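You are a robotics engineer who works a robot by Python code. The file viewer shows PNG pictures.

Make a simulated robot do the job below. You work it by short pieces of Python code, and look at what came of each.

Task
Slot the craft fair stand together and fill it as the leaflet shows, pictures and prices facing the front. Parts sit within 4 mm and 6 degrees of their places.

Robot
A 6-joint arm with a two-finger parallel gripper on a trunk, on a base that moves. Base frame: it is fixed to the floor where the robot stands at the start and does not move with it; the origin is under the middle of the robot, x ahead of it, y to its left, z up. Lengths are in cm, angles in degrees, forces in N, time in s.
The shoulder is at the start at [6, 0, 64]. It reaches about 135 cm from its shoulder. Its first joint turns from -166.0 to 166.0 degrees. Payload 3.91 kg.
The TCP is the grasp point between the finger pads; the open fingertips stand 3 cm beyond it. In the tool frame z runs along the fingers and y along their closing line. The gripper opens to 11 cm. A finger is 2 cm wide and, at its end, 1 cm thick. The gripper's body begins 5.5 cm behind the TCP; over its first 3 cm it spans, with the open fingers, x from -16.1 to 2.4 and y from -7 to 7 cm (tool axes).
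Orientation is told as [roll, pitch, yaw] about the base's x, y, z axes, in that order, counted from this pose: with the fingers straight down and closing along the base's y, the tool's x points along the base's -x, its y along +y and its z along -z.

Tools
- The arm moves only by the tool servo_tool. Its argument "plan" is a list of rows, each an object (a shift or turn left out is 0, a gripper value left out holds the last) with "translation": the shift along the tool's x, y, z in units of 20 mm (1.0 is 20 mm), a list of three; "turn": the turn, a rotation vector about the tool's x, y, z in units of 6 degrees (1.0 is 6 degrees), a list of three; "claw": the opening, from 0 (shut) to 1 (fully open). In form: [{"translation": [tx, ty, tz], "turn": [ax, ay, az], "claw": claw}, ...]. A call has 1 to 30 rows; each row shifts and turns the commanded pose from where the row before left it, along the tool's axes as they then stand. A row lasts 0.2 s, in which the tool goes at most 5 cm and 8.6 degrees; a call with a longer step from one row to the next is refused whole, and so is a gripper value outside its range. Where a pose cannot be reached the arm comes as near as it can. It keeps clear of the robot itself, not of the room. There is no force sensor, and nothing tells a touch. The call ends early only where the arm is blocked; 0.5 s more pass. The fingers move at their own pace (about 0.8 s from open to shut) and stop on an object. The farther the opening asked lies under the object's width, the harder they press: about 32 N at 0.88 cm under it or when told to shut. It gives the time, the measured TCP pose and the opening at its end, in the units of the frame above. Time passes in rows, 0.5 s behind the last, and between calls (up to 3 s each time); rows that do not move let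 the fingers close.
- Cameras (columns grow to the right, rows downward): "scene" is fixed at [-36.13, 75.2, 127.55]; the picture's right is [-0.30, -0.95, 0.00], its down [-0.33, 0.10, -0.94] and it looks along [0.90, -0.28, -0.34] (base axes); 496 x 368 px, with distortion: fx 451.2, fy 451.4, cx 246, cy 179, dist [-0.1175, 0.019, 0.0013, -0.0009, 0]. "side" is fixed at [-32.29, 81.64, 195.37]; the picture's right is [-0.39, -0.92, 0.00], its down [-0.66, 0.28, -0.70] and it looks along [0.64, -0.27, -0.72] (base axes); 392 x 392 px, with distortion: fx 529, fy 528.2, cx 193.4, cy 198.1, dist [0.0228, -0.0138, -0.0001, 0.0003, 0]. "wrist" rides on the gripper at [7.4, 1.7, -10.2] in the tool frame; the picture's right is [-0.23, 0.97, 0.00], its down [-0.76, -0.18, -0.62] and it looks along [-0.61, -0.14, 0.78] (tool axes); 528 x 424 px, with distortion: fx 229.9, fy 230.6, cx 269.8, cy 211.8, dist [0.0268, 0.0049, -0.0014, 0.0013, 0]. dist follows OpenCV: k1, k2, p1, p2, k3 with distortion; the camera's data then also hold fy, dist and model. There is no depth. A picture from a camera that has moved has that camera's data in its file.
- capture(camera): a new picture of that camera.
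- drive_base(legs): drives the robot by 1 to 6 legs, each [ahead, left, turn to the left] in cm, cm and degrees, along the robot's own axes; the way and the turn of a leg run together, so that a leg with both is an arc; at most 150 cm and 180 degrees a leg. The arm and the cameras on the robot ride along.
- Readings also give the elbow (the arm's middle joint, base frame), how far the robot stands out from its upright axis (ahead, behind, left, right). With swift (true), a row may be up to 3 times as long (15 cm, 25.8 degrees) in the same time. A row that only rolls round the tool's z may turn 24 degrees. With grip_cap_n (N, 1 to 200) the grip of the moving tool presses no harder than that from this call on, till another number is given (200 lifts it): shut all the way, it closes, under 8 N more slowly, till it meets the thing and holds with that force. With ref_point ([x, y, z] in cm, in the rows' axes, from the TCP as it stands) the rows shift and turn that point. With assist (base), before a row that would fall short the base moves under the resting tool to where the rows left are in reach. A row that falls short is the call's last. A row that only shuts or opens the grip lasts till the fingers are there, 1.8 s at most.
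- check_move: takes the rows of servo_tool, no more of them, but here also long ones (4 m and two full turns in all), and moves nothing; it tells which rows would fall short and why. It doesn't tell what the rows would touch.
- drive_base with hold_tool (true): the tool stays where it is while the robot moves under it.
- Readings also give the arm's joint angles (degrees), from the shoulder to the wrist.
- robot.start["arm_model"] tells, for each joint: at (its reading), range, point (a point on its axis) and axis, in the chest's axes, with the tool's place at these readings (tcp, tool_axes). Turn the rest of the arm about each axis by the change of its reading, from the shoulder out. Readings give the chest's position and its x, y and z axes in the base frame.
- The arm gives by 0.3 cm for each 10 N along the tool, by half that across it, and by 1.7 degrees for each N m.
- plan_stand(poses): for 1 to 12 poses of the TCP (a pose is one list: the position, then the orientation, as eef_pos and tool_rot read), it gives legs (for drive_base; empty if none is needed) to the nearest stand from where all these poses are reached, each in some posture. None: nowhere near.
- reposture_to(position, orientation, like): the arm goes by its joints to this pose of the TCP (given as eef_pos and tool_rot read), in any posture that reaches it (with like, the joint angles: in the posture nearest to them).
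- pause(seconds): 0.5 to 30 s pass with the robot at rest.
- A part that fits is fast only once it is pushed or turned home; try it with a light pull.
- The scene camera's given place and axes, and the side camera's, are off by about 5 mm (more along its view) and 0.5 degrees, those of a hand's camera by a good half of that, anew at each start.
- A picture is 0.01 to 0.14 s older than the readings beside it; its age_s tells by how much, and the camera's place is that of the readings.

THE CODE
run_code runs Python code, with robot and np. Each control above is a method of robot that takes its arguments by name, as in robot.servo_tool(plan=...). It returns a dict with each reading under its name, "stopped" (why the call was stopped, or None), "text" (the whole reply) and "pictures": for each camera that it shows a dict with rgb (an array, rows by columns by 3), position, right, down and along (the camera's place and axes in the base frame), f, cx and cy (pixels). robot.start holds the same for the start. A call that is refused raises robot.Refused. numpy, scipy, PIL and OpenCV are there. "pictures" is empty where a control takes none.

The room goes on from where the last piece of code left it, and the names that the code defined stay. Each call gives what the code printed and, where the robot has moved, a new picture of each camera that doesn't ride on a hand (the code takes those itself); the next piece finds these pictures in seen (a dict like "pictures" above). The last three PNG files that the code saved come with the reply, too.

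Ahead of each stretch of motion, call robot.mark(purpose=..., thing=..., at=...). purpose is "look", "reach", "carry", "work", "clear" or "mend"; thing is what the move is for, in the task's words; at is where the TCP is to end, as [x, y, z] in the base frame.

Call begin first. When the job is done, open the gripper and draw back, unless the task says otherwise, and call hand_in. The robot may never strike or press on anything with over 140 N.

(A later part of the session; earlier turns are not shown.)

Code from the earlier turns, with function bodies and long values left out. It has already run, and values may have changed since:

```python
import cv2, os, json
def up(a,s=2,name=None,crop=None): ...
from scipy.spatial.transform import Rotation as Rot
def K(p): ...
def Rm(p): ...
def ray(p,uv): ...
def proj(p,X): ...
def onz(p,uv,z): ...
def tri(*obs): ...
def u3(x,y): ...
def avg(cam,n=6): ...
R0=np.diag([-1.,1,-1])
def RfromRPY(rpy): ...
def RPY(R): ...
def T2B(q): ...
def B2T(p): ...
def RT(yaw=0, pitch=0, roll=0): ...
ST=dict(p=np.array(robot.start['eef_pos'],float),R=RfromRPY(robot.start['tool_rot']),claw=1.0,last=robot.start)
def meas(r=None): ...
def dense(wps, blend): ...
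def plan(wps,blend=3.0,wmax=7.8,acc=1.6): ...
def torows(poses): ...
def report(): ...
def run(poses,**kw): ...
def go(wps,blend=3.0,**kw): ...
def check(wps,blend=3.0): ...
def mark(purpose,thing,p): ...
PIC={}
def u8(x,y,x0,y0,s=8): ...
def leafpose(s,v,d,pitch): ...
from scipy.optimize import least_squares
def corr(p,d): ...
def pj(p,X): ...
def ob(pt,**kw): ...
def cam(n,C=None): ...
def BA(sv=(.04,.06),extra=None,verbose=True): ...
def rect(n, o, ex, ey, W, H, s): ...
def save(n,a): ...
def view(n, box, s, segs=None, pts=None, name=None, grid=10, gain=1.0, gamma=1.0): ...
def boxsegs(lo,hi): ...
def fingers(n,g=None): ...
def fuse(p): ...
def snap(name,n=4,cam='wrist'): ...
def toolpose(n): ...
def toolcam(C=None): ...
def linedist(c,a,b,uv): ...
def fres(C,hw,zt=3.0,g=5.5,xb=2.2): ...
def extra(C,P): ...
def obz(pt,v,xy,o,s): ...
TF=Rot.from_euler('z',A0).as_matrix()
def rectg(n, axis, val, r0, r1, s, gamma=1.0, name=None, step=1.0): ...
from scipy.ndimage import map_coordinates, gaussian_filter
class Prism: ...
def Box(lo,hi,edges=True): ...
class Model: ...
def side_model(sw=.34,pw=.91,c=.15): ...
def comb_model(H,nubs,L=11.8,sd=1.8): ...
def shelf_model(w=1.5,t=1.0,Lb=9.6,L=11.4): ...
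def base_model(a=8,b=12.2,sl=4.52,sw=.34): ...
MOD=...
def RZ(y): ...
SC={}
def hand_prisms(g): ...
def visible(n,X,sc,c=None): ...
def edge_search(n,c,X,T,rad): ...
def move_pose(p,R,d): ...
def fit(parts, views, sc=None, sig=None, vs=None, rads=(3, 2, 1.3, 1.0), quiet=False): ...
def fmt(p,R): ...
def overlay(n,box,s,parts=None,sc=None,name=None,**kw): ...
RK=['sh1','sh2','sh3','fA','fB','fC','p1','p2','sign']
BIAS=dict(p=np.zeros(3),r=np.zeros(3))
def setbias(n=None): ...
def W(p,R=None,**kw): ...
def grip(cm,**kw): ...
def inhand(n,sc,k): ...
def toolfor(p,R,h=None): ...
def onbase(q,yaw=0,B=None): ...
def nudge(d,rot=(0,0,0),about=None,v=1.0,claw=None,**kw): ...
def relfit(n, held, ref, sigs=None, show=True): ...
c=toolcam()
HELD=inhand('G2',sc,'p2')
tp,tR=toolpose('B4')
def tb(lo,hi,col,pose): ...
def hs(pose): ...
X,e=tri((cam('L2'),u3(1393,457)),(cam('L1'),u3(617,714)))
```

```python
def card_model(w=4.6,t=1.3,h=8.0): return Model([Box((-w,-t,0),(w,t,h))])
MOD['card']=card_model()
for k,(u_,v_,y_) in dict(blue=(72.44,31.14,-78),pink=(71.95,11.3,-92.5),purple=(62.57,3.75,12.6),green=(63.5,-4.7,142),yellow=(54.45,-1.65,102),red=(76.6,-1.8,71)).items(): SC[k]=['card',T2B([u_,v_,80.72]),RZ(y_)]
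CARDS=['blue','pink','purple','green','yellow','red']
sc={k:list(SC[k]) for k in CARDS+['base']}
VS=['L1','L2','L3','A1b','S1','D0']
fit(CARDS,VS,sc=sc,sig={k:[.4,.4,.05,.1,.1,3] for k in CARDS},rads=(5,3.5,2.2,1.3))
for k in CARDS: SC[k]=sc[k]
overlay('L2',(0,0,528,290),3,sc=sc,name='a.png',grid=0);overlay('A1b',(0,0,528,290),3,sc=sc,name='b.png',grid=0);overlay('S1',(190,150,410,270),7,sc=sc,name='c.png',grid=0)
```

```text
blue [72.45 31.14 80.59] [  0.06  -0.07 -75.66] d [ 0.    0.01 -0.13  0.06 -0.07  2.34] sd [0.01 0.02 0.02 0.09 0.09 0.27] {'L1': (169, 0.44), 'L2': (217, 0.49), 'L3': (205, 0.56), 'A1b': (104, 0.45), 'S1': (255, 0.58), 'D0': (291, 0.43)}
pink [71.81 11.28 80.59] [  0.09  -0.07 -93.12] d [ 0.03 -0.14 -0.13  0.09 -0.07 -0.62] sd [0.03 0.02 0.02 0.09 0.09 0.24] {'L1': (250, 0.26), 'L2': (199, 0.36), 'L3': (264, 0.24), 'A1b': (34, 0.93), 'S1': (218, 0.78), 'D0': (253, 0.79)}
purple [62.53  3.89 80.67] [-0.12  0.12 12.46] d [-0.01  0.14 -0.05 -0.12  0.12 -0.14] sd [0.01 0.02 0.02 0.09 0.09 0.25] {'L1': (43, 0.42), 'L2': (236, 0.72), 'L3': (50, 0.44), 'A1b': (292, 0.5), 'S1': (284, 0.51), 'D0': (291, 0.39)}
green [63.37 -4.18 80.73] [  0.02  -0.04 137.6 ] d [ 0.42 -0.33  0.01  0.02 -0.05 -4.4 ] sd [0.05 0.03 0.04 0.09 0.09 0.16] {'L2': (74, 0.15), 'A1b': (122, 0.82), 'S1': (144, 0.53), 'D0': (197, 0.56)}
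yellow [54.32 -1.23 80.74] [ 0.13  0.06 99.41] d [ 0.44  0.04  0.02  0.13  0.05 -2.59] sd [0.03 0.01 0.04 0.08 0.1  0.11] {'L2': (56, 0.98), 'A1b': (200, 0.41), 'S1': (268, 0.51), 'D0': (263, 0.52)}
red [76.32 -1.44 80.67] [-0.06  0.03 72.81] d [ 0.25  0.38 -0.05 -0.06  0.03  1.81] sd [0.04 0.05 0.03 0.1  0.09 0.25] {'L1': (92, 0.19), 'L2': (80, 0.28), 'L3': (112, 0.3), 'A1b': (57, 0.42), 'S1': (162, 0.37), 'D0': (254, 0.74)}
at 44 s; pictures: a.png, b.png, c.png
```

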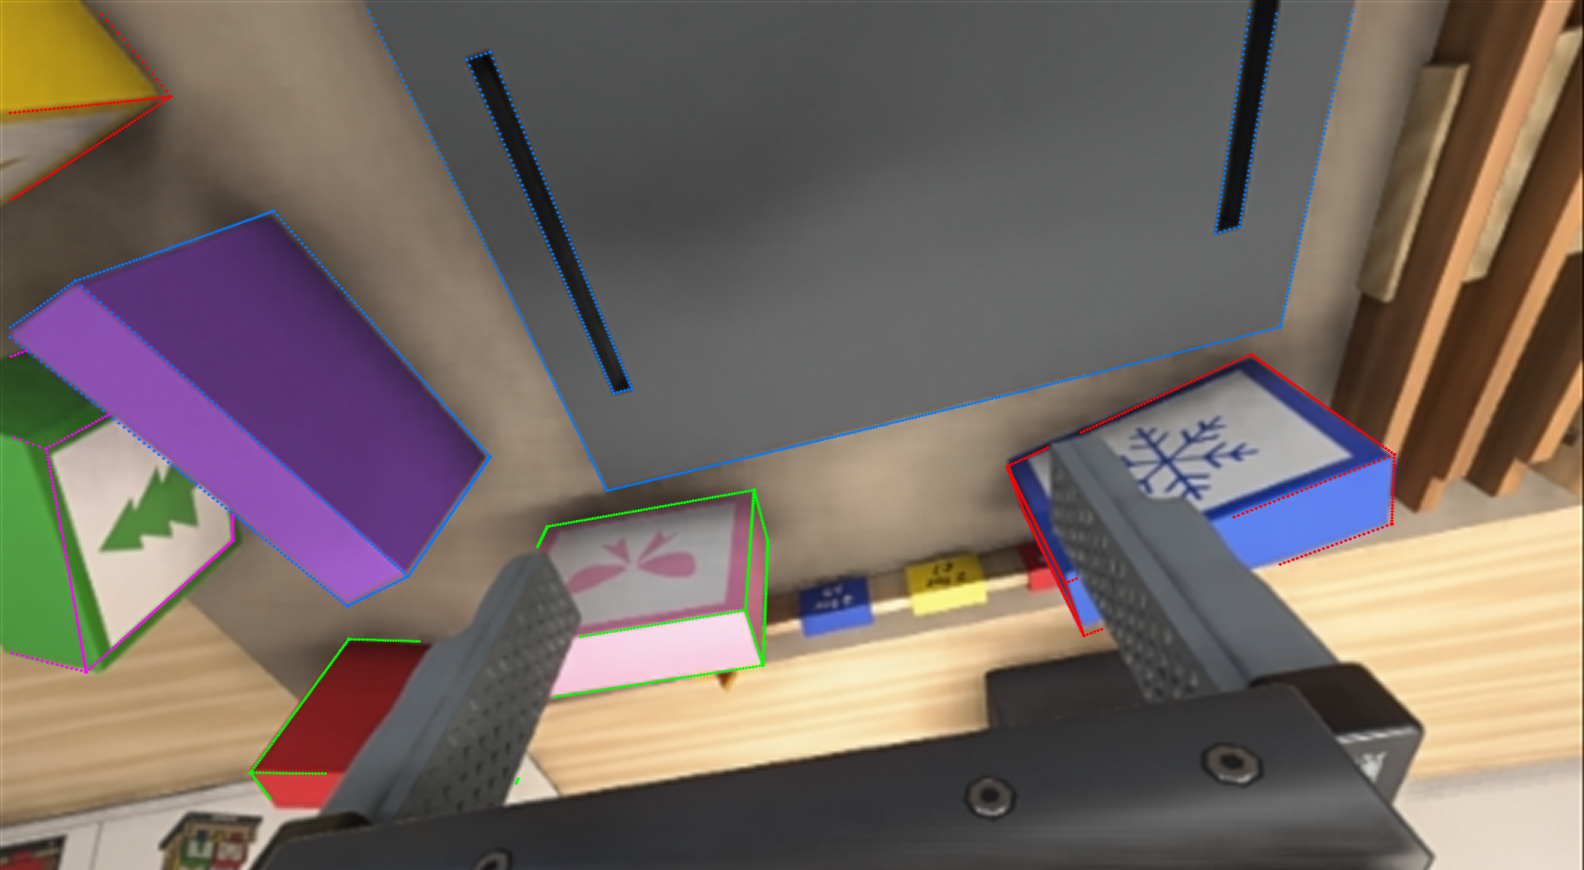

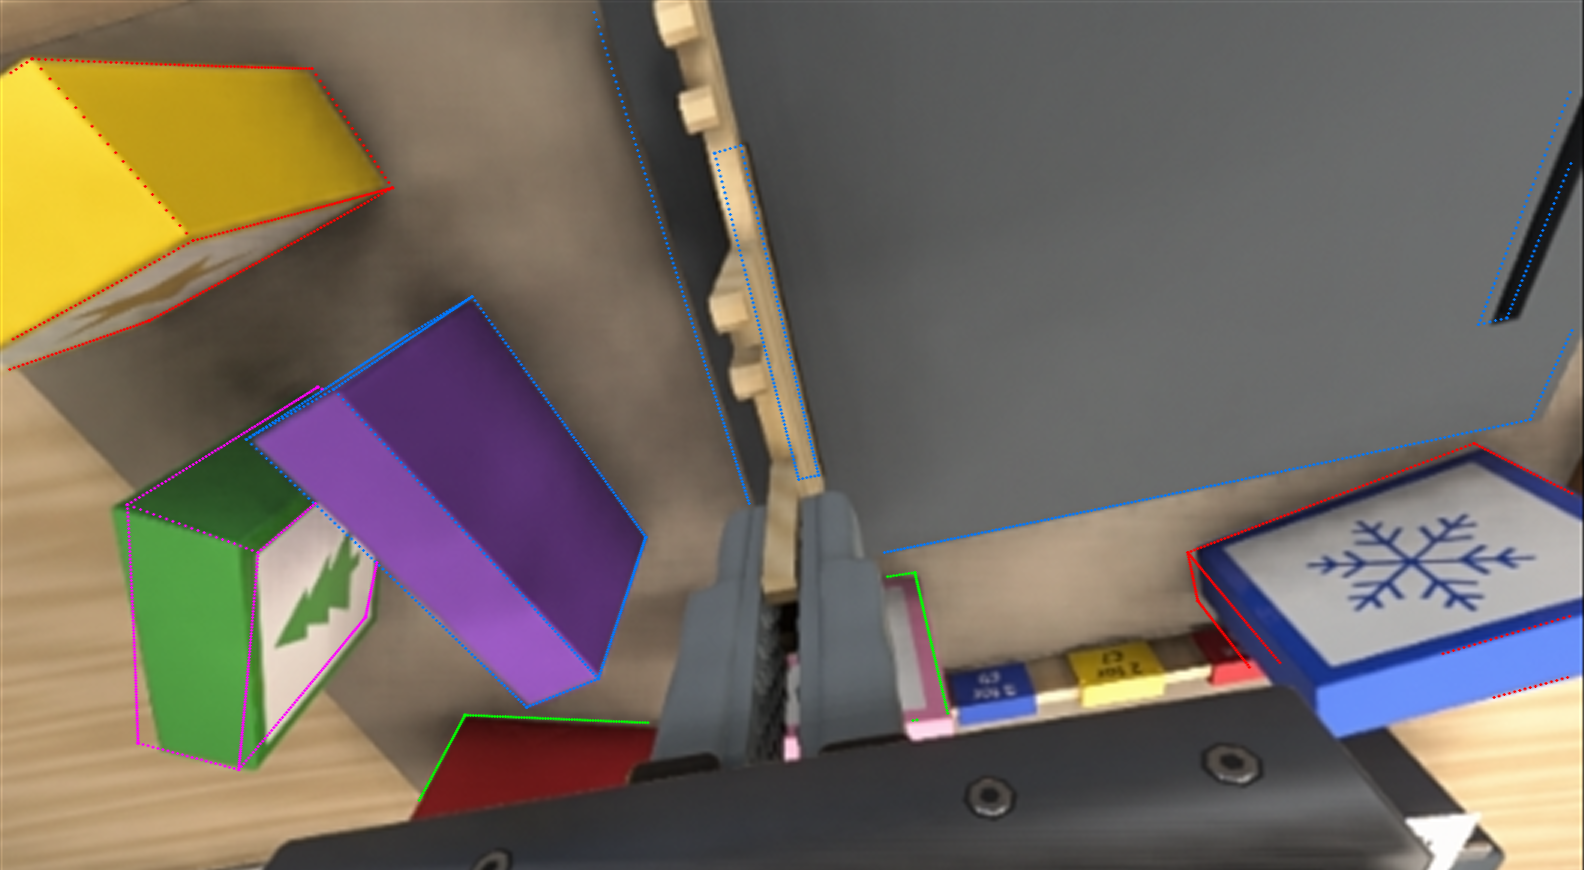

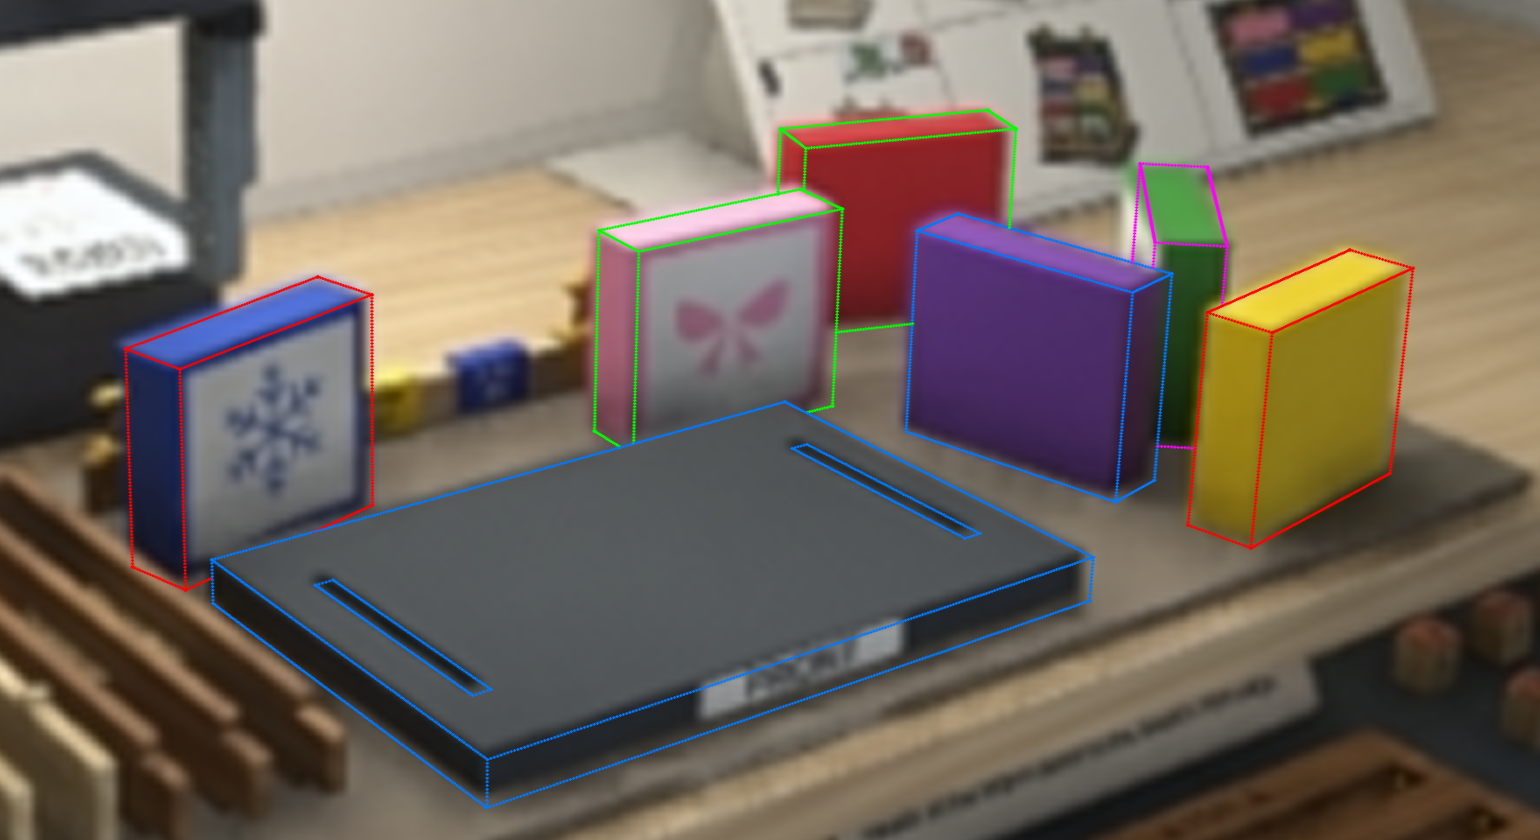

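```python
def shapefit(mname,builder,par,sigp,items,rads=(1.5,1.0,1.0),psig=(.1,.1,.1,.3,.3,.3)):
    # items: list of (view, scene dict, part); each gets its own small pose freedom
    par=np.array(par,float);p00=par.copy();poses=[list(sc[k][1:]) for v,sc,k in items]
    for rad in rads:
        m=builder(*par);MOD[mname]=m;A=np.array([m.E[i][0] for i in m.I]);B=np.array([m.E[i][1] for i in m.I]);t=np.linalg.norm(m.X-A,axis=1)/np.linalg.norm(B-A,axis=1)
        J=[]
        for j in range(len(par)):
            q=par.copy();q[j]+=.01;m2=builder(*q);A2=np.array([m2.E[i][0] for i in m.I]);B2=np.array([m2.E[i][1] for i in m.I]);J.append((A2+(B2-A2)*t[:,None]-m.X)/.01)
        J=np.array(J);D=[]
        for (v,sc,k),(p,R) in zip(items,poses):
            s2=dict(sc);s2[k]=[mname,p,R];X=p+m.X@R.T;ok=visible(v,X,s2);q,nr,wt=edge_search(v,cam(v),X[ok],m.T[ok]@R.T,rad)
            cnt=np.bincount(m.I[ok],minlength=len(m.E))[m.I[ok]];D.append((cam(v),ok,q,nr,wt*np.minimum(1,np.sqrt(12/cnt))))
        n=len(par)
        def f(x):
            X=m.X+np.tensordot(x[:n],J,1);r=[(par+x[:n]-p00)/sigp,x[n:]/np.tile(psig,len(items))]
            for i,(c_,ok,q,nr,wt) in enumerate(D):
                p,R=move_pose(*poses[i],x[n+6*i:][:6]);e=((pj(c_,p+X[ok]@R.T)-q)*nr).sum(1);r.append(wt*np.sign(e)*np.sqrt(np.log1p((e/.4)**2))*.4/.7)
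            return np.concatenate(r)
        s=least_squares(f,np.zeros(n+6*len(items)),x_scale=.1,max_nfev=10);par=par+s.x[:n];poses=[move_pose(*poses[i],s.x[n+6*i:][:6]) for i in range(len(items))]
    print(mname,par.round(3).tolist(),'+-',np.sqrt(np.diag(np.linalg.inv(s.jac.T@s.jac)))[:n].round(3).tolist());MOD[mname]=builder(*par);return par
SC0={k:list(v) for k,v in SC.items()};SC0['p1']=['side',T2B([65.67,54.4,81.77]),RZ(-.1)];SC0['p2']=['side',T2B([65.66,57.01,81.78]),RZ(.1)]
def shelf_model(w=1.5,t=1.0,Lb=9.6,L=11.4,h=.3):
    return Model([Prism([(-L,-t),(-Lb,-t),(-Lb,-w),(Lb,-w),(Lb,-t),(L,-t),(L,t),(Lb,t),(Lb,w),(-Lb,w),(-Lb,t),(-L,t)],-h,h)])
shapefit('shelf',shelf_model,[1.5,1,9.6,11.4,.3],.2,[(v,SC0,k) for v in ('L1','L3','B1','H2') for k in ('sh1','sh2','sh3')],psig=(.07,.1,.05,.3,.1,.2))
def side_model(sw=.34,pw=.91,c=.15,top=3.4,sb=2.0,tr=1.2,h=.3):
    P=[(-7.5,0),(-4.45,0),(-4.45,-1.),(4.45,-1.),(4.45,0),(7.5,0),(7.5,10.4)]
    for k in (3,2,1,0):
        x=-6+4*k;z=3*k
        P+=[(x+pw,10.4 if k==3 else z+tr),(x+pw,z+top-c),(x+pw-c,z+top),(x+sw+c,z+top),(x+sw,z+top-c),(x+sw,z+sb),(x-sw,z+sb),(x-sw,z+top-c),(x-sw-c,z+top),(x-pw+c,z+top),(x-pw,z+top-c),(x-pw,z-3+tr if k else 1.2)]
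    P+=[(-7.5,1.2)];return Model([Prism(P,-h,h)])
shapefit('side',side_model,[.34,.91,.15,3.4,2.0,1.2,.3],.1,[(v,SC0,k) for v in ('L1','L3','H1') for k in ('p1','p2')])
def fence_model(H=4.0,L=11.8,sd=1.8,sw=.34,n1=7.55,n2=3.6,n3=1.95,nh=.4,nw=.2,h=.3,nubs=None):
    P=[(-L,0),(-10-sw,0),(-10-sw,sd),(-10+sw,sd),(-10+sw,0),(10-sw,0),(10-sw,sd),(10+sw,sd),(10+sw,0),(L,0),(L,H)]
    for x in nubs or (n1,n2,n3,-n3,-n2,-n1): P+=[(x+nw,H),(x+nw,H+nh-.12),(x+nw-.12,H+nh),(x-nw+.12,H+nh),(x-nw,H+nh-.12),(x-nw,H)]
    return Model([Prism(P+[(-L,H)],-h,h)])
shapefit('fence',fence_model,[4,11.8,1.8,.34,7.55,3.6,1.95,.4,.2,.3],.15,[(v,SC0,k) for v in ('L1','L3','H2') for k in ('fA','fB','fC')],psig=(.07,.1,.05,.3,.1,.2))
```

```text
shelf [1.594, 1.013, 9.587, 11.311, 0.304] +- [0.019, 0.02, 0.017, 0.022, 0.004]
side [0.323, 0.91, 0.146, 3.409, 2.016, 1.199, 0.315] +- [0.004, 0.004, 0.01, 0.03, 0.032, 0.027, 0.003]
fence [4.041, 11.773, 1.804, 0.311, 7.556, 3.648, 1.953, 0.154, 0.24, 0.32] +- [0.032, 0.021, 0.079, 0.024, 0.014, 0.009, 0.007, 0.022, 0.005, 0.002]
at 44 s; pictures: none, as the robot has not moved
```

```python
from scipy.ndimage import distance_transform_edt
MOD['shelf']=shelf_model(1.6,1.0,9.58,11.3,.3);MOD['side']=side_model(.33,.9,.15,3.4,2.0,1.2,.305);MOD['fence']=fence_model(4.0,11.77,1.8,.33,7.55,3.65,1.95,.25,.22,.31)
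def psdf(P,X):
    X=X@P.M
    if len(P.poly)==4:
        q=np.abs(X[:,[0,2]]-(P.lo+P.hi)/2)-(P.hi-P.lo)/2;d2=np.linalg.norm(np.maximum(q,0),axis=1)+np.minimum(q.max(1),0)
    else:
        if not hasattr(P,'dt'):
            m=np.zeros(((P.hi-P.lo)[::-1]*50+301).astype(int),np.uint8);cv2.fillPoly(m,[(((P.poly-P.lo)*50+150)*16).round().astype(np.int32)],1,8,4)
            P.dt=(distance_transform_edt(1-m)-distance_transform_edt(m))/50
        q=(X[:,[0,2]]-P.lo)*50+150;qc=np.clip(q,0,np.array(P.dt.shape[::-1])-1);d2=map_coordinates(P.dt,[qc[:,1],qc[:,0]],order=1)+np.linalg.norm(q-qc,axis=1)/50*.7
    dy=np.abs(X[:,1]-(P.t0+P.t1)/2)-(P.t1-P.t0)/2
    return np.hypot(np.maximum(d2,0),np.maximum(dy,0))+np.minimum(np.maximum(d2,dy),0)
def boxpts(lo,hi,st=.45):
    g=[np.linspace(a,b,max(2,int((b-a)/st)+2)) for a,b in zip(lo,hi)];G=np.stack(np.meshgrid(*g,indexing='ij'),-1);m=np.ones(G.shape[:3],bool);m[1:-1,1:-1,1:-1]=False;return G[m]
HB=dict(body=boxpts((-2.4,-5.35,-10),(2.4,5.35,-5.5)),over=boxpts((-16.2,-5,-13.5),(-11,3.5,-6.2),.55),cam=boxpts((6.3,0,-14),(10.5,3.7,-8.9),.55),wrist=boxpts((-5.5,-5.5,-26),(5.5,5.5,-10),1.))
FT=boxpts((-1,0,.2),(1,1.0,3),.3);FB=np.r_[boxpts((-1,0,-5.5),(1,1.42,.2),.4),boxpts((-1.8,0,-5.5),(1.8,1.5,-4.4))]
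def handpts(g):
    H=dict(HB)
    for nm,F in (('tip',FT),('fing',FB)): H[nm]=np.r_[F+[0,g/2,0],(F+[0,g/2,0])*[1,-1,1]]
    return H
MOD['table']=Model([Box((49.55,-62,0),(104,140,80.4),False),Box((50.7,-10,80.4),(80.5,61.5,80.72),False)])
MOD['junk']=Model([Box((86,22,80.4),(101,37,89),False),Box((62,72,80.4),(84,105,96),False),Box((84,-44,80.4),(104,0,107),False),Box((104,-62,80),(110,140,200),False),Box((76.5,12,80.7),(79.5,35,86),False)])
ENV={'table':['table',np.zeros(3),TF],'junk':['junk',np.zeros(3),TF]}
def partpts(m):
    m=MOD[m]
    if not hasattr(m,'pts'): m.pts=np.concatenate([np.linspace(a,b,max(2,int(np.linalg.norm(b-a)/.2)+2)) for a,b in m.E])
    return m.pts
def clear(p,R,g,held=None,h=None,skip=(),sc=None):
    H=handpts(g);out={}
    if held: h=h or HELD;H['part']=h[0]+partpts(SC[held][0])@h[1].T
    names=list(H);X=p+np.concatenate([H[k] for k in names])@R.T;cut=np.cumsum([0]+[len(H[k]) for k in names])
    for k,(m,q,Q) in {**(sc or SC),**ENV}.items():
        if k==held or k in skip: continue
        d=np.min([psdf(P,(X-q)@Q) for P in MOD[m].P],0)
        for i,nm in enumerate(names): out[(nm,k)]=d[cut[i]:cut[i+1]].min()
    return out
def sweep(poses,held=None,h=None,skip=(),lim=1.5,g=None,start=True,sub=2,sc=None):
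    P=([(ST['p'],ST['R'],ST['claw'])] if start else [])+list(poses);best={}
    for i in range(len(P)-1):
        for t in np.arange(1,sub+1)/sub:
            p=P[i][0]+(P[i+1][0]-P[i][0])*t;R=P[i][1]@Rot.from_rotvec(Rot.from_matrix(P[i][1].T@P[i+1][1]).as_rotvec()*t).as_matrix()
            for k,d in clear(p+BIAS['p'],R,g if g is not None else 11*max(P[i][2],P[i+1][2]),held,h,skip,sc).items():
                if d<best.get(k,(lim,))[0]: best[k]=(d,i+t)
    print(len(poses),'rows; nearest:',', '.join('%s-%s %.2f@%g'%(*k,*v) for k,v in sorted(best.items(),key=lambda kv:kv[1][0])));return best
AM=robot.start['arm_model']
def FK(q):
    R=np.eye(3);t=np.zeros(3)
    for i in range(7):
        if i==2: continue
        Q=Rot.from_rotvec(np.array(AM['axis'][i])*np.radians(q[i]-AM['at'][i])).as_matrix();a=np.array(AM['point'][i]);t=t+R@(a-Q@a);R=R@Q
    return R@np.array(AM['tcp'])+t+[6.2,.3,63.75],R@np.array(AM['tool_axes']).T
def IK(p,R,q0):
    ix=[0,1,3,4,5,6]
    def f(x):
        q=np.zeros(7);q[ix]=x;a,A=FK(q);return np.r_[a-p,30*Rot.from_matrix(A@R.T).as_rotvec()]
    s=least_squares(f,np.array(q0,float)[ix]);q=np.zeros(7);q[ix]=s.x;return q
def joints(poses,q=None,every=3):
    q=np.array(ST['last']['joint angles']) if q is None else q;Q=[q]
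    for p,R,_ in poses: Q.append(IK(p,R,Q[-1]))
    Q=np.array(Q);print('J min',Q.min(0).round(0),'max',Q.max(0).round(0),'step',np.abs(np.diff(Q,axis=0)).max(0).round(0),'end',Q[-1].round(0));return Q
print(FK(ST['last']['joint angles'])[0],meas()[0])
def RS(th): return RT(-90,0,90-th) if (RT(-90,0,90-th)[:,2]@TF[:,0])>0 else RT(-90,0,-(90-th))
print(B2T(RS(10).T))
OFF=4.0
gs=T2B([65.62-OFF,38.91,85.5]);hS=(RT().T@(T2B([65.62,38.91,82.32])-gs),RT().T@RZ(0));print(hS)
print({k:round(v,2) for k,v in clear(gs,RT(),1.4).items() if v<1})
def shelfpose(k,th,du=0,dz=0,h=None):
    # tool pose that has the tabs' lower back edge at the riser's foot (+du, +dz), shelf tilted by th
    h=h or hS;Rt=RS(th);R=Rt@h[1];e=onbase((-4+4*k+1.1+du,0,1.2+3*k+dz))[0]
    return toolfor(e-R@np.array([0,-.3,-1.0]),R,h)
for k in range(3):
    for th in (6,10,14):
        p,R=shelfpose(k,th,-.15,0.02);print(k,th,B2T(p),IK(p,R,[-50,0,0,130,120,60,0]).round(0),{a:round(v,2) for a,v in clear(p,R,.9,'sh1',hS).items() if v<2})
```

```text
[51.   48.56 92.11] [51.17 48.6  91.98]
[[-0.    1.    0.  ]
 [ 0.17  0.    0.98]
 [ 0.98  0.   -0.17]]
(array([-4.  ,  0.  ,  3.18]), array([[-1.,  0.,  0.],
       [-0.,  1.,  0.],
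       [ 0.,  0., -1.]]))
{('tip', 'sh1'): np.float64(0.39), ('tip', 'sh2'): np.float64(0.58), ('body', 'p2'): np.float64(0.33), ('wrist', 'p2'): np.float64(0.8), ('tip', 'rack'): np.float64(0.35)}
0 6 [53.3  26.93 84.28] [-62.  -6.   0. 143.  59. -57.  54.] {('tip', 'base'): np.float64(0.19), ('fing', 'base'): np.float64(0.06), ('part', 'base'): np.float64(1.14), ('part', 'p1'): np.float64(0.02), ('part', 'p2'): np.float64(0.02), ('tip', 'table'): np.float64(1.8), ('fing', 'table'): np.float64(1.68)}
0 10 [53.36 26.93 84.57] [-62.  -7.   0. 142.  64. -53.  50.] {('tip', 'base'): np.float64(0.29), ('fing', 'base'): np.float64(0.35), ('part', 'base'): np.float64(1.1), ('part', 'p1'): np.float64(0.02), ('part', 'p2'): np.float64(0.02), ('tip', 'table'): np.float64(1.9), ('fing', 'table'): np.float64(1.97)}
0 14 [53.44 26.93 84.85] [-62.  -8.   0. 141.  68. -48.  45.] {('tip', 'base'): np.float64(0.38), ('fing', 'base'): np.float64(0.65), ('part', 'base'): np.float64(1.06), ('part', 'p1'): np.float64(-0.03), ('part', 'p2'): np.float64(0.01), ('tip', 'table'): np.float64(1.99)}
1 6 [57.3  26.93 87.28] [-58.  -6.   0. 139.  58. -53.  51.] {('body', 'base'): np.float64(1.22), ('over', 'base'): np.float64(1.95), ('part', 'p1'): np.float64(0.02), ('part', 'p2'): np.float64(0.02), ('body', 'table'): np.float64(1.81)}
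1 10 [57.36 26.93 87.57] [-58.  -7.   0. 137.  63. -48.  47.] {('body', 'base'): np.float64(1.72), ('part', 'p1'): np.float64(0.02), ('part', 'p2'): np.float64(0.02)}
1 14 [57.44 26.93 87.85] [-58.  -7.   0. 136.  68. -44.  41.] {('part', 'p1'): np.float64(-0.03), ('part', 'p2'): np.float64(0.01)}
2 6 [61.3  26.92 90.28] [-55.  -5.   0. 134.  57. -48.  49.] {('over', 'p1'): np.float64(0.3), ('part', 'p1'): np.float64(0.02), ('part', 'p2'): np.float64(0.02)}
2 10 [61.36 26.92 90.57] [-55.  -6.   0. 133.  63. -44.  44.] {('over', 'p1'): np.float64(1.07), ('part', 'p1'): np.float64(0.02), ('part', 'p2'): np.float64(0.02)}
2 14 [61.44 26.92 90.85] [-54.  -6.   0. 131.  69. -40.  38.] {('over', 'p1'): np.float64(1.79), ('part', 'p1'): np.float64(-0.03), ('part', 'p2'): np.float64(0.01)}
at 44 s; pictures: none, as the robot has not moved
```

```python
def RS(th):
    t=np.radians(th);z=np.array([np.cos(t),0,-np.sin(t)]);x=np.array([0,-1.,0]);return TF@np.c_[x,np.cross(z,x),z]
OFF=3.5
gs=T2B([65.62-OFF,38.91,85.5]);hS=(RT().T@(T2B([65.62,38.91,82.32])-gs),RT().T@RZ(0))
def shelfpose(k,th,du=0,dz=0,h=None,dv=0):
    # tool pose that has the tabs' lower back edge at the riser's foot (+du, +dz), shelf tilted by th
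    h=h or hS;y=Rot.from_euler('z',-.06,degrees=True).as_matrix();R=y@RS(th)@R0;e=onbase((-4+4*k+1.1+du,dv,1.2+3*k+dz))[0]
    return toolfor(e-R@np.array([0,.3,-1.0]),R,h)
def from_(p,R,claw,fn):
    s=dict(ST);ST.update(p=p,R=R,claw=claw)
    try: return fn()
    finally: ST.update(s)
BIAS['p']=np.zeros(3);BIAS['r']=np.zeros(3)
def slerp(A,B,t): return A@Rot.from_rotvec(Rot.from_matrix(A.T@B).as_rotvec()*t).as_matrix()
def shelf_carry(k,th,h=None):
    p,R=shelfpose(k,th,-.8,2.9,h);g=ST['p'];q=B2T(g)
    return [dict(p=g+[0,0,2],v=2,b=.5),dict(p=g+T2B([-.8,0,5.5]),v=3,b=2),dict(p=T2B([54,q[1]-3,97]),R=slerp(ST['R'],R,.42),b=5),W(p+T2B([-3.5,3,3.5]),slerp(ST['R'],R,.93),b=2.5),W(p,R,v=2.5)]
for k in range(3):
    p,R=shelfpose(k,10,-.15,0.02);print(k,B2T(p),{a:round(float(v),2) for a,v in clear(p,R,.9,'sh1',hS).items() if v<2})
    def t():
        P=plan(shelf_carry(k,10));sweep(P,'sh1',hS,g=.6,skip=('rack',),sub=1);Q=joints(P+[(p,R,0)],IK(gs,RT(),ST['last']['joint angles']));return Q
    Q=from_(gs,RT(),0,t)
print(Q.round(0))
```

```text
0 [53.35 19.43 84.57] {('tip', 'base'): 0.28, ('fing', 'base'): 0.34, ('part', 'base'): 1.1, ('part', 'p1'): 0.02, ('part', 'p2'): 0.02, ('tip', 'table'): 1.9, ('fing', 'table'): 1.97}
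19 rows; nearest: part-p2 0.16@19, part-p1 0.16@19, body-p2 0.84@1, tip-sh2 0.99@1, part-table 1.50@1
J min [ -66.  -17.    0.   96. -125.   45.   28.] max [-51.  12.   0. 146.  -0.  74.  53.] step [ 4.  3.  0.  5. 10.  3.  6.] end [ -53.  -12.    0.  146. -125.   47.   53.]
1 [57.35 19.43 87.57] {('body', 'base'): 1.72, ('part', 'p1'): 0.02, ('part', 'p2'): 0.02}
19 rows; nearest: part-p2 0.16@19, part-p1 0.16@19, body-p2 0.84@1, tip-sh2 0.99@1
J min [ -65.  -16.    0.   96. -126.   41.   26.] max [-50.  12.   0. 142.  -0.  74.  51.] step [ 4.  3.  0.  4. 11.  4.  6.] end [ -50.  -11.    0.  142. -126.   43.   51.]
2 [61.35 19.43 90.57] {('part', 'p1'): 0.02, ('part', 'p2'): 0.02}
19 rows; nearest: part-p2 0.16@19, part-p1 0.16@19, body-p2 0.84@1, tip-sh2 0.99@1
J min [ -64.  -14.    0.   96. -126.   37.   23.] max [-46.  12.   0. 137.  -0.  74.  49.] step [ 4.  2.  0.  3. 11.  4.  7.] end [ -46.  -10.    0.  137. -126.   39.   49.]
[[ -51.   12.    0.   99.   -0.   69.   36.]
 [ -51.   11.    0.   98.   -0.   71.   36.]
 [ -52.   10.    0.   96.   -0.   73.   36.]
 [ -53.    9.    0.   96.   -5.   74.   35.]
 [ -55.    7.    0.   98.  -10.   74.   34.]
 [ -57.    5.    0.   99.  -16.   73.   33.]
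 [ -59.    3.    0.  101.  -22.   73.   31.]
 [ -61.    2.    0.  103.  -28.   72.   30.]
 [ -63.   -0.    0.  105.  -34.   71.   29.]
 [ -64.   -2.    0.  108.  -41.   69.   27.]
 [ -64.   -4.    0.  111.  -47.   67.   26.]
 [ -64.   -5.    0.  114.  -53.   63.   24.]
 [ -63.   -7.    0.  117.  -60.   60.   23.]
 [ -62.   -9.    0.  121.  -68.   56.   23.]
 [ -60.  -11.    0.  124.  -76.   52.   23.]
 [ -58.  -13.    0.  127.  -85.   48.   24.]
 [ -55.  -14.    0.  130.  -94.   43.   27.]
 [ -52.  -14.    0.  133. -106.   40.   33.]
 [ -49.  -13.    0.  134. -116.   37.   39.]
 [ -47.  -12.    0.  135. -121.   37.   43.]
 [ -46.  -10.    0.  137. -126.   39.   49.]]
at 44 s; pictures: none, as the robot has not moved
```

```python
BIAS['p']=T2B([-.17,-.06,.28]);BIAS['r']=T2B(np.radians([0,-.15,0]))
p=ST['p'].copy()
mark('clear','second side panel',meas()[0]+[0,0,4])
run([(p+[0,0,.3],ST['R'],1.5/11)]+[(p+[0,0,.3],ST['R'],1.5/11)]*1)
gs=T2B([65.63-OFF,38.93,85.6])
wp=[dict(p=p+[0,0,5.3],b=1.2,v=3),W(gs+[0,0,10.6],RT(-.08),claw=1.6/11,b=2),W(gs+[0,0,2.5],v=3,b=0),W(gs,v=1.5)]
P=plan(wp);sweep(P,lim=1)
mark('reach','first shelf',gs)
run(P)
snap('G3');sc={k:list(v) for k,v in SC.items()}
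fit(['sh1','sh2','p2'],['G3'],sc=sc,sig={k:[.15,.15,.1,.5,.2,.3] for k in RK})
print('tool',fmt(toolpose('G3')[0],toolpose('G3')[1]@R0))
overlay('G3',(100,0,400,270),4.5,sc=sc,parts=['sh1','sh2','p2'],segs=fingers('G3'),name='a.png',grid=0)
```

```text
t 44.7  TCP(table) [62.39 32.99 91.86] err(table) [-0.17  0.01  0.11] rot err(table) [ 0.16 -0.15  0.08] grip 1.48 J [-47.1, 7.1, 0.0, 97.8, 0.0, 74.8, 31.3]  
9 rows; nearest: body-p2 0.35@8.5, tip-p2 0.43@0.5, tip-rack 0.45@9, tip-sh2 0.46@9, tip-sh1 0.48@9, wrist-p2 0.89@9, fing-p2 0.90@0.5
t 46.9  TCP(table) [62.27 38.85 85.57] err(table) [-0.03 -0.14  0.25] rot err(table) [ 0.   -0.25  0.18] grip 1.53 J [-51.4, 11.3, 0.0, 99.2, -0.1, 69.2, 35.7]  
G3 pose-cmd [-0.06 -0.12  0.29] [ 0.07 -0.28  0.12]
sh1 [65.68 38.91 82.25] [ 0.5  -0.15 -0.01] d [ 0.04 -0.01 -0.01  0.    0.01  0.08] sd [0.02 0.03 0.09 0.4  0.2  0.16] {'G3': (166, 0.23)}
sh2 [65.67 41.48 82.26] [ 0.91 -0.07 -0.08] d [ 0.07 -0.01 -0.    0.71  0.    0.02] sd [0.02 0.02 0.09 0.29 0.2  0.14] {'G3': (169, 0.35)}
p2 [60.49 32.83 82.28] [ 0.21 -0.06 -0.09] d [ 0.01 -0.09 -0.05  0.21 -0.06 -0.03] sd [0.01 0.03 0.03 0.29 0.17 0.19] {'G3': (125, 0.25)}
tool [62.24 38.87 85.61] [ 0.07 -0.13  0.04]
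at 47 s; pictures: scene, side, a.png
```

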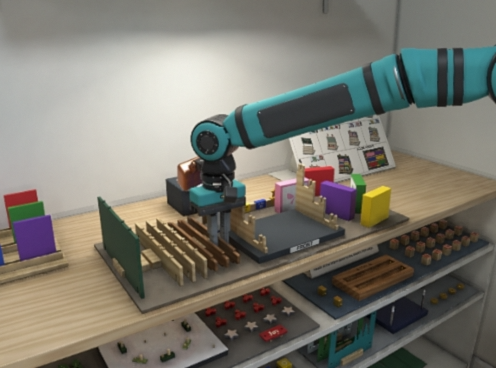

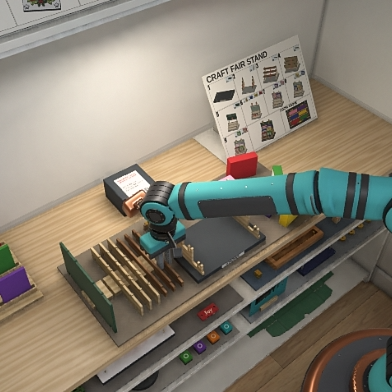

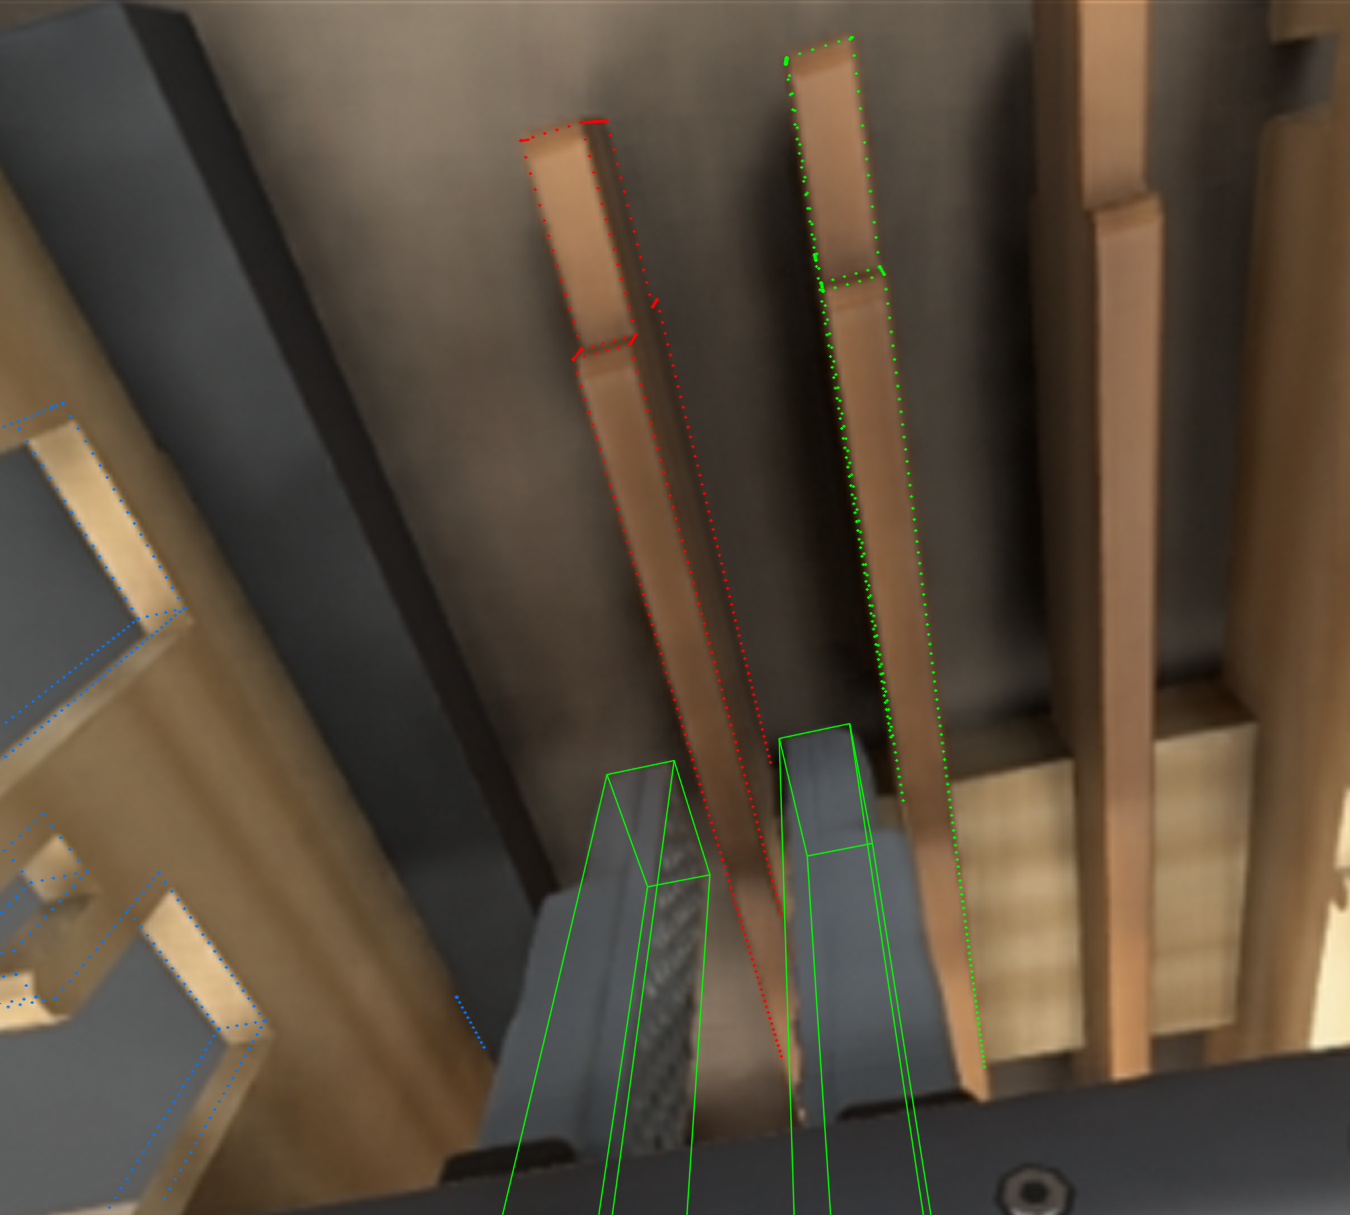

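```python
grip(0)
snap('G4');sc={k:list(v) for k,v in SC.items()}
sc['p2'][1]=sc['p2'][1]+T2B([.15,0,0])
for k in ('sh1','sh2','sh3'): sc[k][1]=sc[k][1]+[0,0,82.32-sc[k][1][2]];SC[k][1]=sc[k][1].copy()
fit(['sh1','sh2','sh3','p2','base'],['G4'],sc=sc,sig={**{k:[.15,.15,.05,.5,.1,.3] for k in RK},'base':[.2,.2,.05,.1,.1,.2]},rads=(4,2.5,1.5,1))
HELD=inhand('G4',sc,'sh1')
overlay('G4',(0,0,400,280),4,sc=sc,parts=['sh1','sh2','p2','base','sh3'],name='a.png',grid=0)
```

```text
t 47.7  TCP(table) [62.27 38.87 85.59] err(table) [-0.03 -0.12  0.27] rot err(table) [ 0.1  -0.25  0.18] grip 0.49 J [-51.4, 11.3, 0.0, 99.2, 0.0, 69.2, 35.6]  
G4 pose-cmd [-0.04 -0.1   0.29] [ 0.17 -0.25  0.14]
sh1 [65.65 38.86 82.32] [ 0.63 -0.16 -0.02] d [-0.   -0.05 -0.    0.12  0.    0.07] sd [0.01 0.03 0.05 0.39 0.1  0.17] {'G4': (131, 0.2)}
sh2 [65.66 41.48 82.32] [ 0.87 -0.07 -0.04] d [ 0.05 -0.01 -0.    0.68 -0.    0.07] sd [0.02 0.02 0.05 0.29 0.1  0.12] {'G4': (196, 0.35)}
sh3 [65.65 44.04 82.32] [-0.09 -0.06 -0.03] d [ 0.05 -0.03 -0.   -0.29 -0.01  0.09] sd [0.02 0.02 0.05 0.28 0.1  0.12] {'G4': (175, 0.22)}
p2 [60.64 32.89 82.42] [ 0.06  0.01 -0.21] d [ 0.   -0.03  0.09  0.06  0.01 -0.16] sd [0.   0.02 0.02 0.21 0.08 0.14] {'G4': (288, 0.13)}
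base [60.6  22.88 82.32] [-0.09  0.12 -0.12] d [ 0.13 -0.05 -0.   -0.02 -0.01 -0.07] sd [0.03 0.02 0.03 0.1  0.1  0.13] {'G4': (249, 0.22)}
in hand sh1 [-3.38 -0.04  3.3 ] [ 0.45 -0.06 -0.08]
at 48 s; pictures: scene, side, a.png
```

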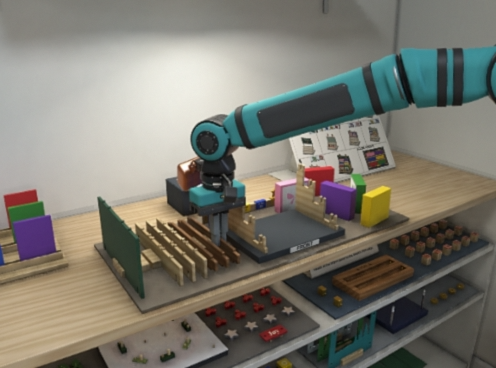

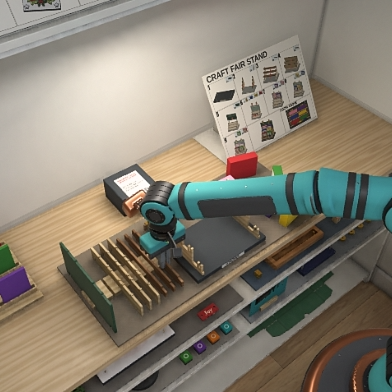

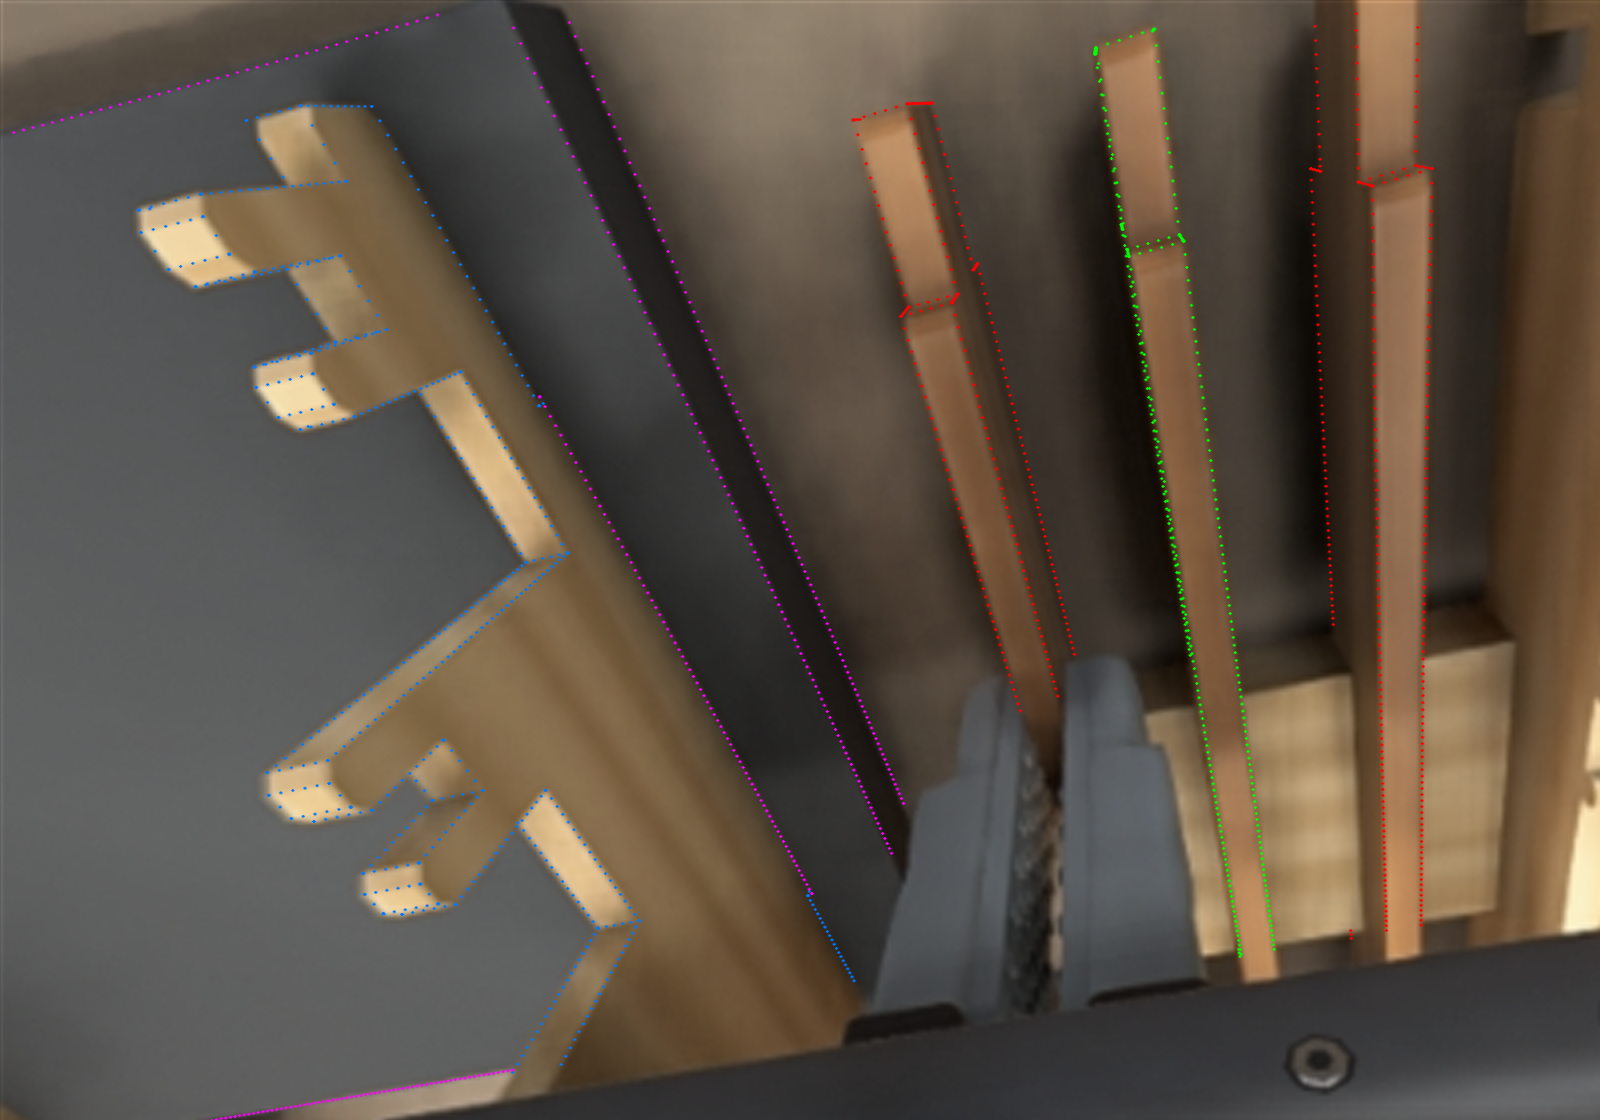

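```python
SC['base'][1]=T2B([60.55,22.92,82.35]);SC['base'][2]=RZ(-.06)
SC['p1'][1:]=onbase((0.02,-10,0.03));SC['p2'][1:]=onbase((0.02,10,0.03))
HELD=(np.array([-3.38,-.03,3.3]),R0.copy());hS=HELD
def shelf_carry(k,th,h=None,du=-1.3,dz=3.1):
    p,R=shelfpose(k,th,du,dz,h);g=ST['p'];q=B2T(g)
    return [dict(p=g+[0,0,2],v=2,b=.5),dict(p=g+T2B([-.8,.3,5.5]),v=3,b=2),dict(p=T2B([54,q[1]-3,97]),R=slerp(ST['R'],R,.42),b=5),W(p+T2B([-3,3,3]),slerp(ST['R'],R,.93),b=2.5),W(p,R,v=2.5)]
BIAS['p']=T2B([-.1,0,.2]);BIAS['r']=np.zeros(3)
wp=shelf_carry(2,10);P=plan(wp);sweep(P,'sh1',g=.6,skip=('rack',));check(wp)
mark('carry','first shelf',shelfpose(2,10)[0])
run(P)
def relfit(n,held,ref,sigs=None,rads=(4,2.5,1.5,1),group=None):
    tp,tR=toolpose(n);sc={k:list(SC[k]) for k in ref};sc[held]=[SC[held][0],tp+tR@HELD[0],tR@HELD[1]]
    sg={k:[.2,.2,.2,.3,.3,.3] for k in ref};sg[held]=[.1,.1,.1,.3,.3,.3];sg.update(sigs or {})
    fit(ref+[held],[n],sc=sc,sig=sg,rads=rads);inhand(n,sc,held);b=sc[ref[0]]
    print('rel',b[2].T@(sc[held][1]-b[1]),Rot.from_matrix(b[2].T@sc[held][2]).as_euler('xyz',degrees=True));return sc
snap('C1');tp,tR=toolpose('C1');sc={k:list(SC[k]) for k in ['base','p1','p2']+CARDS};sc['sh1']=['shelf',tp+tR@HELD[0],tR@HELD[1]]
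overlay('C1',(0,0,528,290),3.3,sc=sc,name='a.png',grid=0)
```

```text
19 rows; nearest: body-p2 0.42@0.5, part-table 0.61@0.5, part-p1 0.64@19, part-p2 0.64@19, tip-sh2 0.90@0.5, wrist-p2 1.50@0.5
19 rows
every row is in reach
t 52.9  TCP(table) [60.17 19.66 93.63] err(table) [-0.09  0.12  0.17] rot err(table) [ 0.4  -0.3  -0.04] grip 0.47 J [-47.7, -12.6, 0.0, 135.3, -120.7, 37.5, 43.0]  
C1 pose-cmd [-0.06  0.17  0.14] [ 0.34 -0.25 -0.07]
at 53 s; pictures: scene, side, a.png
```

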